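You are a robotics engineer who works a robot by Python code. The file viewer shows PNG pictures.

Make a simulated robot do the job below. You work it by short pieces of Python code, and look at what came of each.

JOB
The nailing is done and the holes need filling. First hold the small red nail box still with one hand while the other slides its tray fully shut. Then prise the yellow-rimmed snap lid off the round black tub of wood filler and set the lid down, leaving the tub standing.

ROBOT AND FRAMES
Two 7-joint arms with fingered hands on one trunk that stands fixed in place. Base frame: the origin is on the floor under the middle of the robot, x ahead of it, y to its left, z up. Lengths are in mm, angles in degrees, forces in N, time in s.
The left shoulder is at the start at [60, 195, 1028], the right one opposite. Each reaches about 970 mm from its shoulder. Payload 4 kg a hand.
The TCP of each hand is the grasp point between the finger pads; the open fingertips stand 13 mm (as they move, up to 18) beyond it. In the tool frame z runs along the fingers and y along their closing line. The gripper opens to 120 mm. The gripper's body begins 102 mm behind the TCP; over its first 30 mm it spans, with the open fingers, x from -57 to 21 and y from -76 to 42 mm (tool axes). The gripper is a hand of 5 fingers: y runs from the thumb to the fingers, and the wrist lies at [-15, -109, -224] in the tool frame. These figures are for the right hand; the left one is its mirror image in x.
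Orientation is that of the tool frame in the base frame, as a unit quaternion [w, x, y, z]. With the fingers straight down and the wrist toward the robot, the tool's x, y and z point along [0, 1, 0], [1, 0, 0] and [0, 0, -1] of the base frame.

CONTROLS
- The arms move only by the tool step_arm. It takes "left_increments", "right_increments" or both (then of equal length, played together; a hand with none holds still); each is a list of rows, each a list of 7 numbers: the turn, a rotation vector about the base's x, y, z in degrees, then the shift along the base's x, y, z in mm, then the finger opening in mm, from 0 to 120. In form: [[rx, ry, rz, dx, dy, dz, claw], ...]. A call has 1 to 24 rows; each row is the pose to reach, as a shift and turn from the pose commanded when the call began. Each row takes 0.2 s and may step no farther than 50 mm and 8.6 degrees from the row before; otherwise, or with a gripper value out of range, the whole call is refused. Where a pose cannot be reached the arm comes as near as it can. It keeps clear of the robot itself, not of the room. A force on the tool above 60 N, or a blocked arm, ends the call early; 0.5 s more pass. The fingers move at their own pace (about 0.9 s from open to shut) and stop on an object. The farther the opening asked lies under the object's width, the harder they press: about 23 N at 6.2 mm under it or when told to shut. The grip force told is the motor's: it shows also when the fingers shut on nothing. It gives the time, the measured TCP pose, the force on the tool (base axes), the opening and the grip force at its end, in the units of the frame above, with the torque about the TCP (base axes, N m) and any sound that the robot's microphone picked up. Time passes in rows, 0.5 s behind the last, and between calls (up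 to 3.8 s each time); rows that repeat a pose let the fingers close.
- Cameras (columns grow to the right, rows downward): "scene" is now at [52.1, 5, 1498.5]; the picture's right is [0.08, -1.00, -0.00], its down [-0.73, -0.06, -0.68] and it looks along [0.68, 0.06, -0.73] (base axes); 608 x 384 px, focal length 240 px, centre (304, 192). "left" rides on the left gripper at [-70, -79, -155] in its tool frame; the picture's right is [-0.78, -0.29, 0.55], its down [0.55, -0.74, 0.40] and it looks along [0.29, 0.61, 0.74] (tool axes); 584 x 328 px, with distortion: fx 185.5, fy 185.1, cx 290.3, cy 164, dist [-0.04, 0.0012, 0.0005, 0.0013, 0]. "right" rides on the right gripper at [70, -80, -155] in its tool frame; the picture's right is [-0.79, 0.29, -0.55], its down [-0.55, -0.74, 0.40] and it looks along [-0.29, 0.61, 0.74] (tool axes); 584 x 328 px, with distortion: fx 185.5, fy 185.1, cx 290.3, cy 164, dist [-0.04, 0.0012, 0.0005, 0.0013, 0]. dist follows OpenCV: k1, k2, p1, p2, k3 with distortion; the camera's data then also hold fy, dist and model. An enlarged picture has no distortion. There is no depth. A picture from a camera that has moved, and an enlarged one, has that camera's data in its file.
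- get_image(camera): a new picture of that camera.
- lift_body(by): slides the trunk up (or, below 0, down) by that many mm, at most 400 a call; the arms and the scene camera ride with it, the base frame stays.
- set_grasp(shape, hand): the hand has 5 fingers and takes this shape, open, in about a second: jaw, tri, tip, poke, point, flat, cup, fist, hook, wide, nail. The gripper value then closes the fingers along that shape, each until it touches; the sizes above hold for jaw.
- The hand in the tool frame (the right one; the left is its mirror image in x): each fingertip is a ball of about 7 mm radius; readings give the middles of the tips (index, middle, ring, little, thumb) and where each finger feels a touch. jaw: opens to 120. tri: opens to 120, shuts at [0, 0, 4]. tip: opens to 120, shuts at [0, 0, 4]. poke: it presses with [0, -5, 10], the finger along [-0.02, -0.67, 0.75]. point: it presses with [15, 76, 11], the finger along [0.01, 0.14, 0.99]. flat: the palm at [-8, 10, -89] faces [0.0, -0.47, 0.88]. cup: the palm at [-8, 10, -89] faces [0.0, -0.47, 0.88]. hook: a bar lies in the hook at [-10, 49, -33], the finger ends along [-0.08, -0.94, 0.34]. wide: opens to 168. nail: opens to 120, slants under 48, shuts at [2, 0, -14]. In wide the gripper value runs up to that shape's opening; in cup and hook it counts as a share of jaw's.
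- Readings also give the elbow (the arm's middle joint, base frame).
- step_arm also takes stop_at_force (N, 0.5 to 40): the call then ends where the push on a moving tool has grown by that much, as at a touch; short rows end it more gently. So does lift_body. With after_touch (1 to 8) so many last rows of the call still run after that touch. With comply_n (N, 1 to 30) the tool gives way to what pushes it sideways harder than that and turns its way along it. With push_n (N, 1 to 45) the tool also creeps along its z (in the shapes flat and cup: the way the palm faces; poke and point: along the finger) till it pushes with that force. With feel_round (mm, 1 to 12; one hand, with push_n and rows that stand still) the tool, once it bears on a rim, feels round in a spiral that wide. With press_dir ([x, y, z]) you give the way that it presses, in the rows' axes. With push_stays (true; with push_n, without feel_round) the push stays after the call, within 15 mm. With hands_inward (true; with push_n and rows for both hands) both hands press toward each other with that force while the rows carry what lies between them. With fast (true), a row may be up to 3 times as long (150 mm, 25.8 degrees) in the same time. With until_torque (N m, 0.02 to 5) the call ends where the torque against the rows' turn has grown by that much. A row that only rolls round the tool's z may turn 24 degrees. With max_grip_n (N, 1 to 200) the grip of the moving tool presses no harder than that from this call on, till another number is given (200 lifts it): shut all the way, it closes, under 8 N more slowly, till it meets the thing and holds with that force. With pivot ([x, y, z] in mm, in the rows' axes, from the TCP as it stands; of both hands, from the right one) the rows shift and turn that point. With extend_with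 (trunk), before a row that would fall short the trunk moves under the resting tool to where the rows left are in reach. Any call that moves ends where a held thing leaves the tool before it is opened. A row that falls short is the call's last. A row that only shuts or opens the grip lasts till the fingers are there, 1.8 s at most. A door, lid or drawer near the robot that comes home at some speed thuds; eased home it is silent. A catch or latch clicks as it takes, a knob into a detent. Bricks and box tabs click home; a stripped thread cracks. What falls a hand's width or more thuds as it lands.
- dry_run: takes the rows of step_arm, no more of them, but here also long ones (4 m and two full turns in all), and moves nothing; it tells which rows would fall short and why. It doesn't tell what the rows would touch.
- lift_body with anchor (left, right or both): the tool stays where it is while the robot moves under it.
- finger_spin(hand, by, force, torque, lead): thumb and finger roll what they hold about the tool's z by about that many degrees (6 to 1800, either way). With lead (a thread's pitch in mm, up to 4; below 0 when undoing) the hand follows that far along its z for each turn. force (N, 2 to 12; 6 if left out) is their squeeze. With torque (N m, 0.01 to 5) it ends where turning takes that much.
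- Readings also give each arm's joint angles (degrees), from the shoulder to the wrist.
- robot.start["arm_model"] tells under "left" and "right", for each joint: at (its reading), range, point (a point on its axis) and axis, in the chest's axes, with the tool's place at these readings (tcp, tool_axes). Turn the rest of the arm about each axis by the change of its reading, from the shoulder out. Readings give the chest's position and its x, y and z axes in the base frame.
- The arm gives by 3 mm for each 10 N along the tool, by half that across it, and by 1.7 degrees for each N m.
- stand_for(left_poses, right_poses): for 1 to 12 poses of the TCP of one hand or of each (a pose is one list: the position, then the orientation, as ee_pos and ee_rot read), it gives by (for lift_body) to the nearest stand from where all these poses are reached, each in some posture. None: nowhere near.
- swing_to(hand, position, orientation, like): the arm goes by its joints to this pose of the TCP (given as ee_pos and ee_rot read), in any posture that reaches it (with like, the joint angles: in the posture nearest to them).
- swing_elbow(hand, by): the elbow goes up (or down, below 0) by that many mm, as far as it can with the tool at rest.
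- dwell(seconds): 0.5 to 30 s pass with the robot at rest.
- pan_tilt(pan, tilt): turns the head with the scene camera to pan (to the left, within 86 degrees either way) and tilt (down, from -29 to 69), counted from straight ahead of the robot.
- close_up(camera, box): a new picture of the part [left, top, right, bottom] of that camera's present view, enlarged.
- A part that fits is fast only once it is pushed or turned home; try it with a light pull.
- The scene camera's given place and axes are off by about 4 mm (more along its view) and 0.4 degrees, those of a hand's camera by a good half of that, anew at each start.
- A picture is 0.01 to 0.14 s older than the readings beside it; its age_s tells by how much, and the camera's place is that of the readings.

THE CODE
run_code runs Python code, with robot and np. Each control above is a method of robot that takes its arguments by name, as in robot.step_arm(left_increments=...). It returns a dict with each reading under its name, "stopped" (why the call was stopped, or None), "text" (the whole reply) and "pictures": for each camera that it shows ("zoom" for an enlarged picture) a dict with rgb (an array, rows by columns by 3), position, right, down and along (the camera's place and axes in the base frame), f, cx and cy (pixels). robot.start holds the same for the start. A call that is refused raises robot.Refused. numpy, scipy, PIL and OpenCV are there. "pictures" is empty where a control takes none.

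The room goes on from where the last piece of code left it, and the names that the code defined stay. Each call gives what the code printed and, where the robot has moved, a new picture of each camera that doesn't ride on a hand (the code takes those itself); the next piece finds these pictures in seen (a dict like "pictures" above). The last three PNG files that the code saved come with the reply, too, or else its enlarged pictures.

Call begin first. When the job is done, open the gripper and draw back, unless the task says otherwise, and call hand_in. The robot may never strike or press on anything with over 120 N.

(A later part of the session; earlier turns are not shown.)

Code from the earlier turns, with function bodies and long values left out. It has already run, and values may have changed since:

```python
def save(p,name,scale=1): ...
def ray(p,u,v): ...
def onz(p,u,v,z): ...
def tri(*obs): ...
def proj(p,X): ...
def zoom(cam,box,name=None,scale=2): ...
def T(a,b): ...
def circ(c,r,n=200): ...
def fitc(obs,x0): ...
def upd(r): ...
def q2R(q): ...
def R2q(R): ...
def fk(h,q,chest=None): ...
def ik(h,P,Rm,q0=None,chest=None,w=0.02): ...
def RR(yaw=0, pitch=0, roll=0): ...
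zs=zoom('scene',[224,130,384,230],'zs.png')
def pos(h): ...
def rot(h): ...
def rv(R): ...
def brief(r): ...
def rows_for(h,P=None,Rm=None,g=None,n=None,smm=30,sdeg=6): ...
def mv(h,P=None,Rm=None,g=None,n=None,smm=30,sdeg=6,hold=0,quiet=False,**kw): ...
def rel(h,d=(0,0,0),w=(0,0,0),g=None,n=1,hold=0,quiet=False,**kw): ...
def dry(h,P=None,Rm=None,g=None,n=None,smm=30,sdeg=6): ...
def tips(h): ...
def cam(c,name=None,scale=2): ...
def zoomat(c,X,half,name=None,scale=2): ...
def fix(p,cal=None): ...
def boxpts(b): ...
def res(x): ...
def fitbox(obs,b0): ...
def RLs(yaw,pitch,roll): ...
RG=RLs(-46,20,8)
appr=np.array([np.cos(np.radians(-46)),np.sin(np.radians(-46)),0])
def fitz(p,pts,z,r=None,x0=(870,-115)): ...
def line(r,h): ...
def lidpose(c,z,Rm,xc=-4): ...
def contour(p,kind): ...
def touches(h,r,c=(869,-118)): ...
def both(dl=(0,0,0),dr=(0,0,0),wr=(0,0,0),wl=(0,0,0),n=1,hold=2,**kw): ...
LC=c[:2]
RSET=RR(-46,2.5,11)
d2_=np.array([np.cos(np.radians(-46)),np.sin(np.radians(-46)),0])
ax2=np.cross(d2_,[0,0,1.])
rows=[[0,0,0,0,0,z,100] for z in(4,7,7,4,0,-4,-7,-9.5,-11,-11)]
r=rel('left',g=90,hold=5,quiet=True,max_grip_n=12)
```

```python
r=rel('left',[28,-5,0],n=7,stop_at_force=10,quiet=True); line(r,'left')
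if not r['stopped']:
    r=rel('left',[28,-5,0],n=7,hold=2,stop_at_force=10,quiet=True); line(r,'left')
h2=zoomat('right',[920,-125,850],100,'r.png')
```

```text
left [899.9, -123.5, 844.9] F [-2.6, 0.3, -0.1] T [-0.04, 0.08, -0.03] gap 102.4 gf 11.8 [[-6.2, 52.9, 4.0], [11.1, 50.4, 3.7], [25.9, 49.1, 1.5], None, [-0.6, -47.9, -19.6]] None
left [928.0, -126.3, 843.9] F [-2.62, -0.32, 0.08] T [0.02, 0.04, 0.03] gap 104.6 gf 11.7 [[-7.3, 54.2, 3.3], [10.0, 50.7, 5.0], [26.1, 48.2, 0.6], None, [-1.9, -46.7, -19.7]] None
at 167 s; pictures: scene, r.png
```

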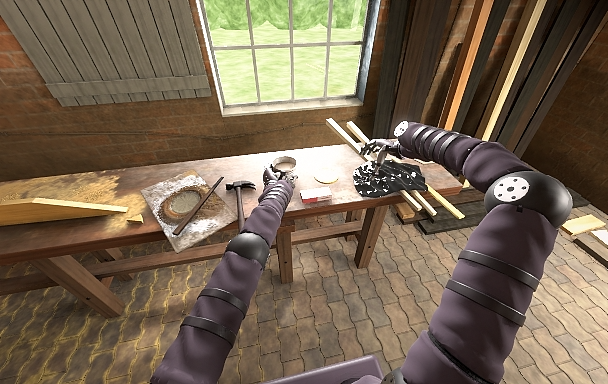

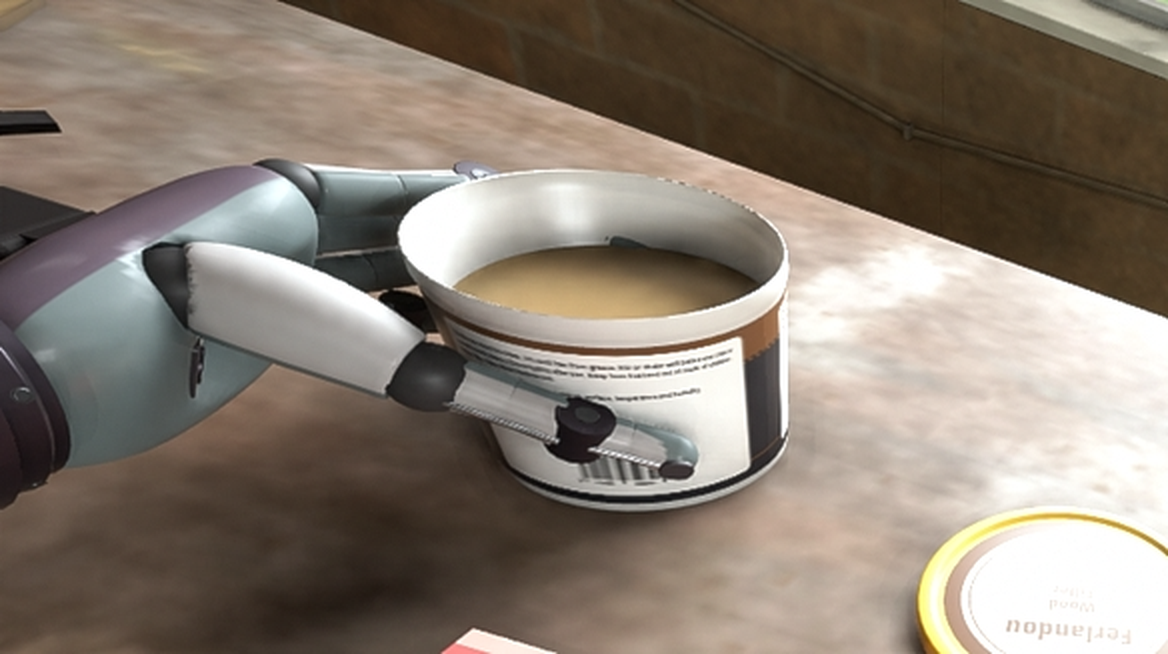

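```python
rel('left',[-1,0,0],g=110,hold=2,quiet=True); r=rel('left',g=138,hold=3,quiet=True); line(r,'left')
P0=pos('left')
r=mv('left',P0-35*appr+[0,0,26],RG,smm=8,stop_at_force=4,quiet=True); line(r,'left')
if not r['stopped']:
    r=mv('left',P0-85*appr+[0,0,55],RG,smm=12,stop_at_force=4,quiet=True); line(r,'left')
if not r['stopped']:
    r=mv('left',P0-120*appr+[0,0,125],RG,smm=20,quiet=True); line(r,'left')
    r=mv('left',[740,20,1010],RR(0,0,-22),sdeg=5,quiet=True); line(r,'left')
m1=zoomat('left',[860,-220,830],130,'l.png'); m2=zoomat('right',[820,-230,830],130,'r.png')
```

```text
left [925.9, -125.2, 845.2] F [-0.23, 0.08, -0.12] T [-0.02, 0.01, 0.01] gap 139.0 gf 0.0 None None
left [903.1, -101.0, 871.2] F [-0.3, 0.5, -1.5] T [0.01, 0.05, 0.03] gap 138.9 gf 0.0 None None
left [867.5, -64.0, 901.2] F [-1.1, -0.8, -0.5] T [-0.01, 0.04, 0.01] gap 138.9 gf 0.1 None None
left [843.6, -39.9, 966.9] F [-0.3, 0.0, 0.0] T [0.01, 0.02, -0.02] gap 138.9 gf 0.1 None None
left [737.6, 20.5, 1011.3] F [0.0, -0.2, -0.5] T [0.02, 0.01, 0.04] gap 138.9 gf 0.0 None None
at 181 s; pictures: scene, l.png, r.png
```

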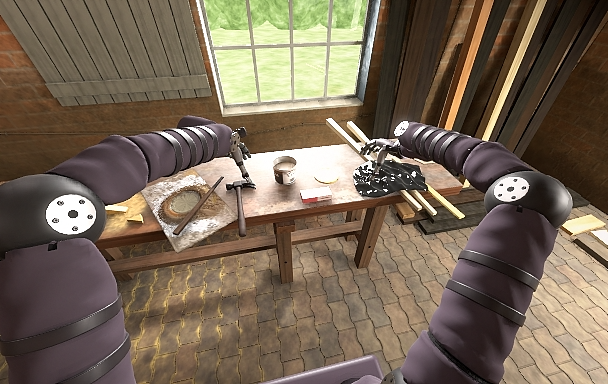

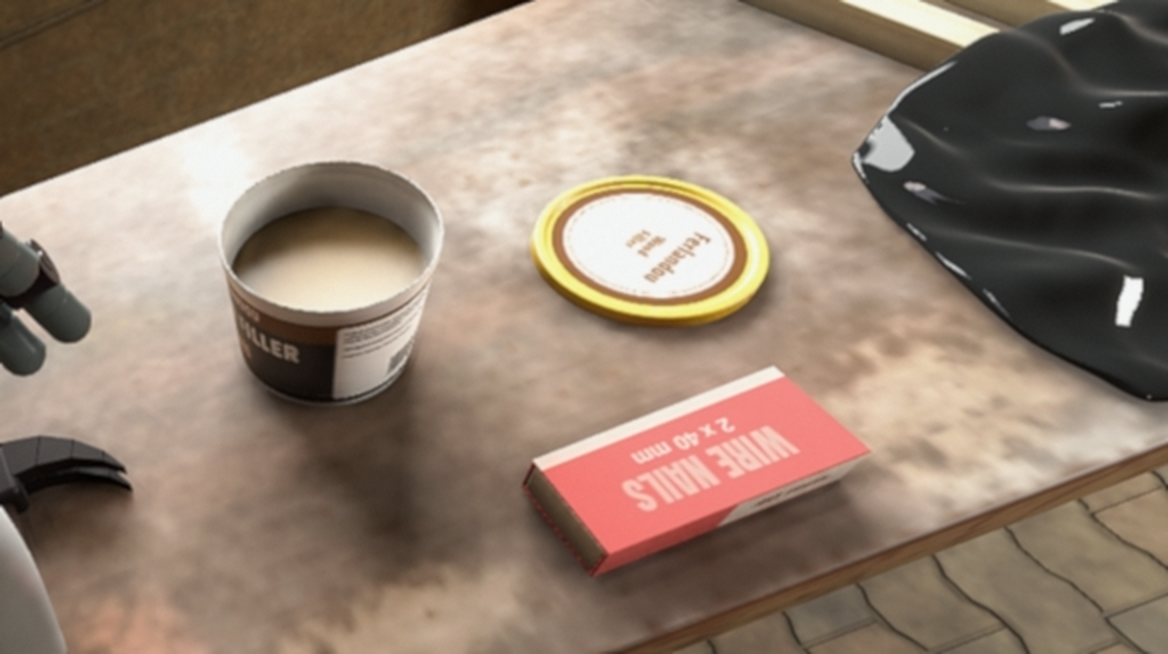

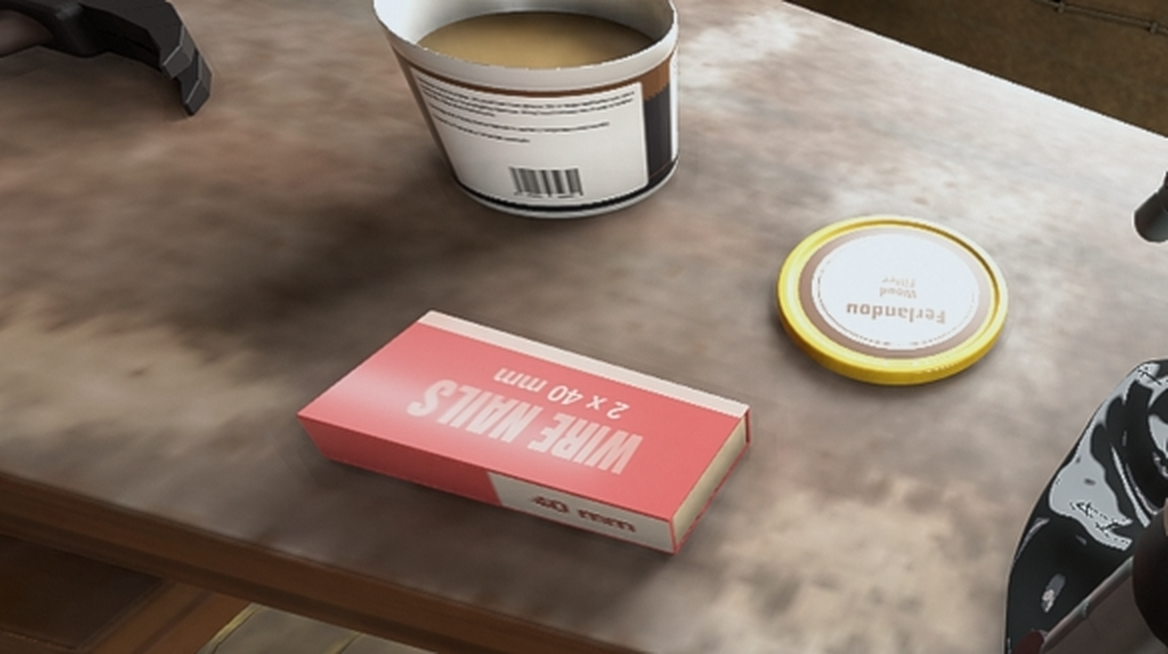

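```python
r=mv('left',[560,220,1060],RR(0,0,0),quiet=True); line(r,'left')
r=mv('right',[540,-400,1060],RR(0,0,0),quiet=True); line(r,'right')
zf=zoom('scene',[224,130,384,230],'zf.png'); save(zs,'zs.png',2)
```

```text
left [562.4, 222.2, 1061.5] F [0.5, -0.2, -1.4] T [0.01, 0.02, -0.02] gap 138.9 gf 0.1 None None
right [538.7, -398.1, 1061.1] F [0.7, -0.1, 0.0] T [-0.01, 0.02, -0.03] gap 122.9 gf 0.0 None None
at 186 s; pictures: scene, zf.png, zs.png
```

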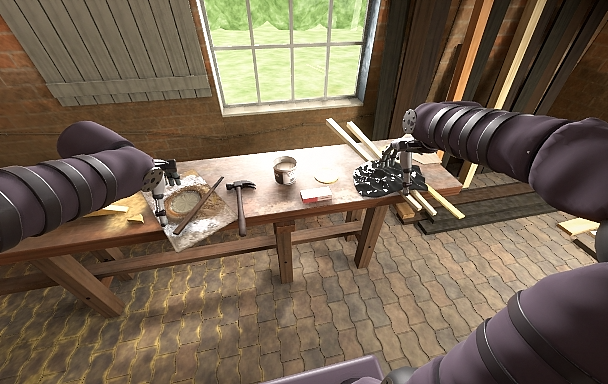

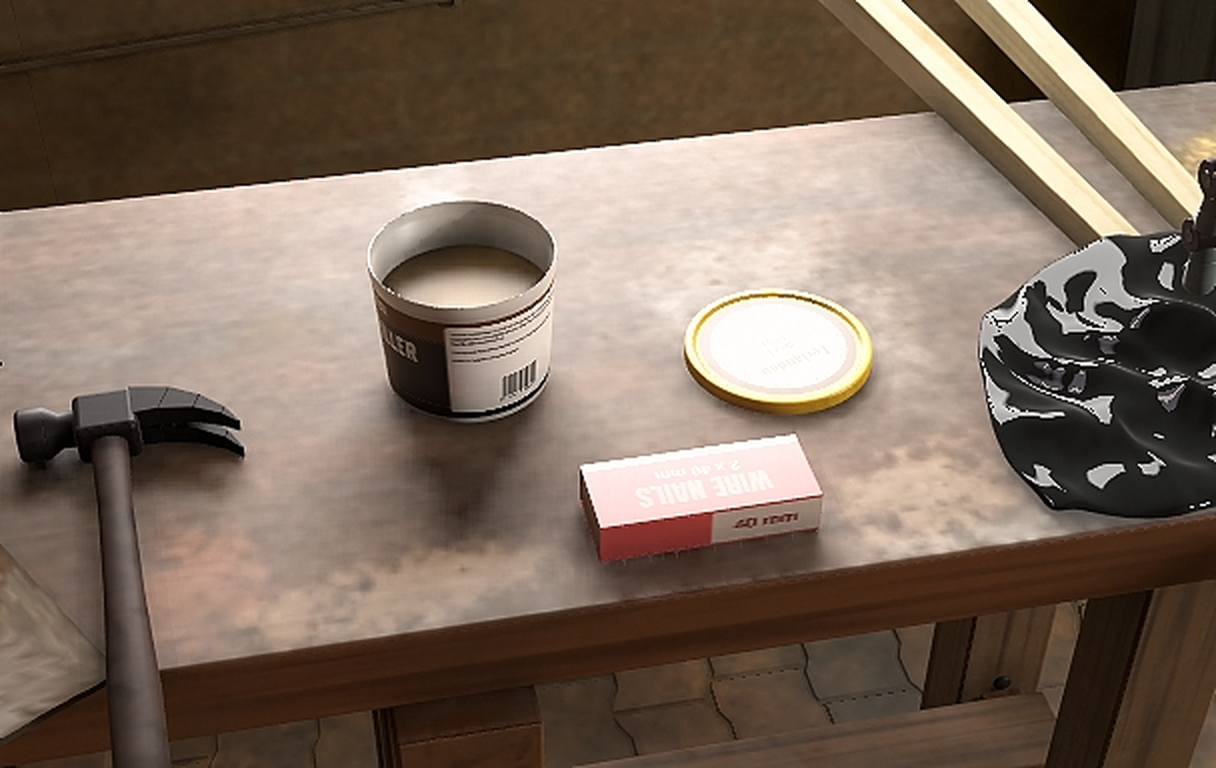

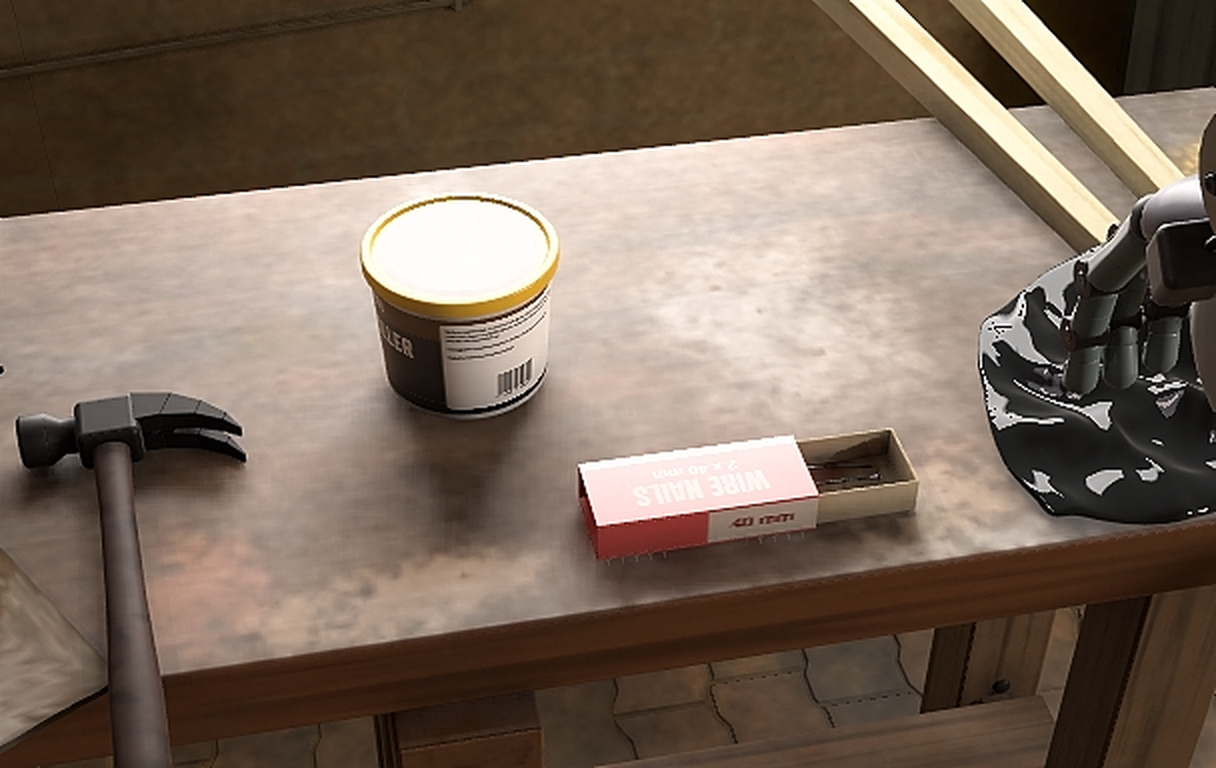

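Request:
hand_in()

```text
Handed in.
```

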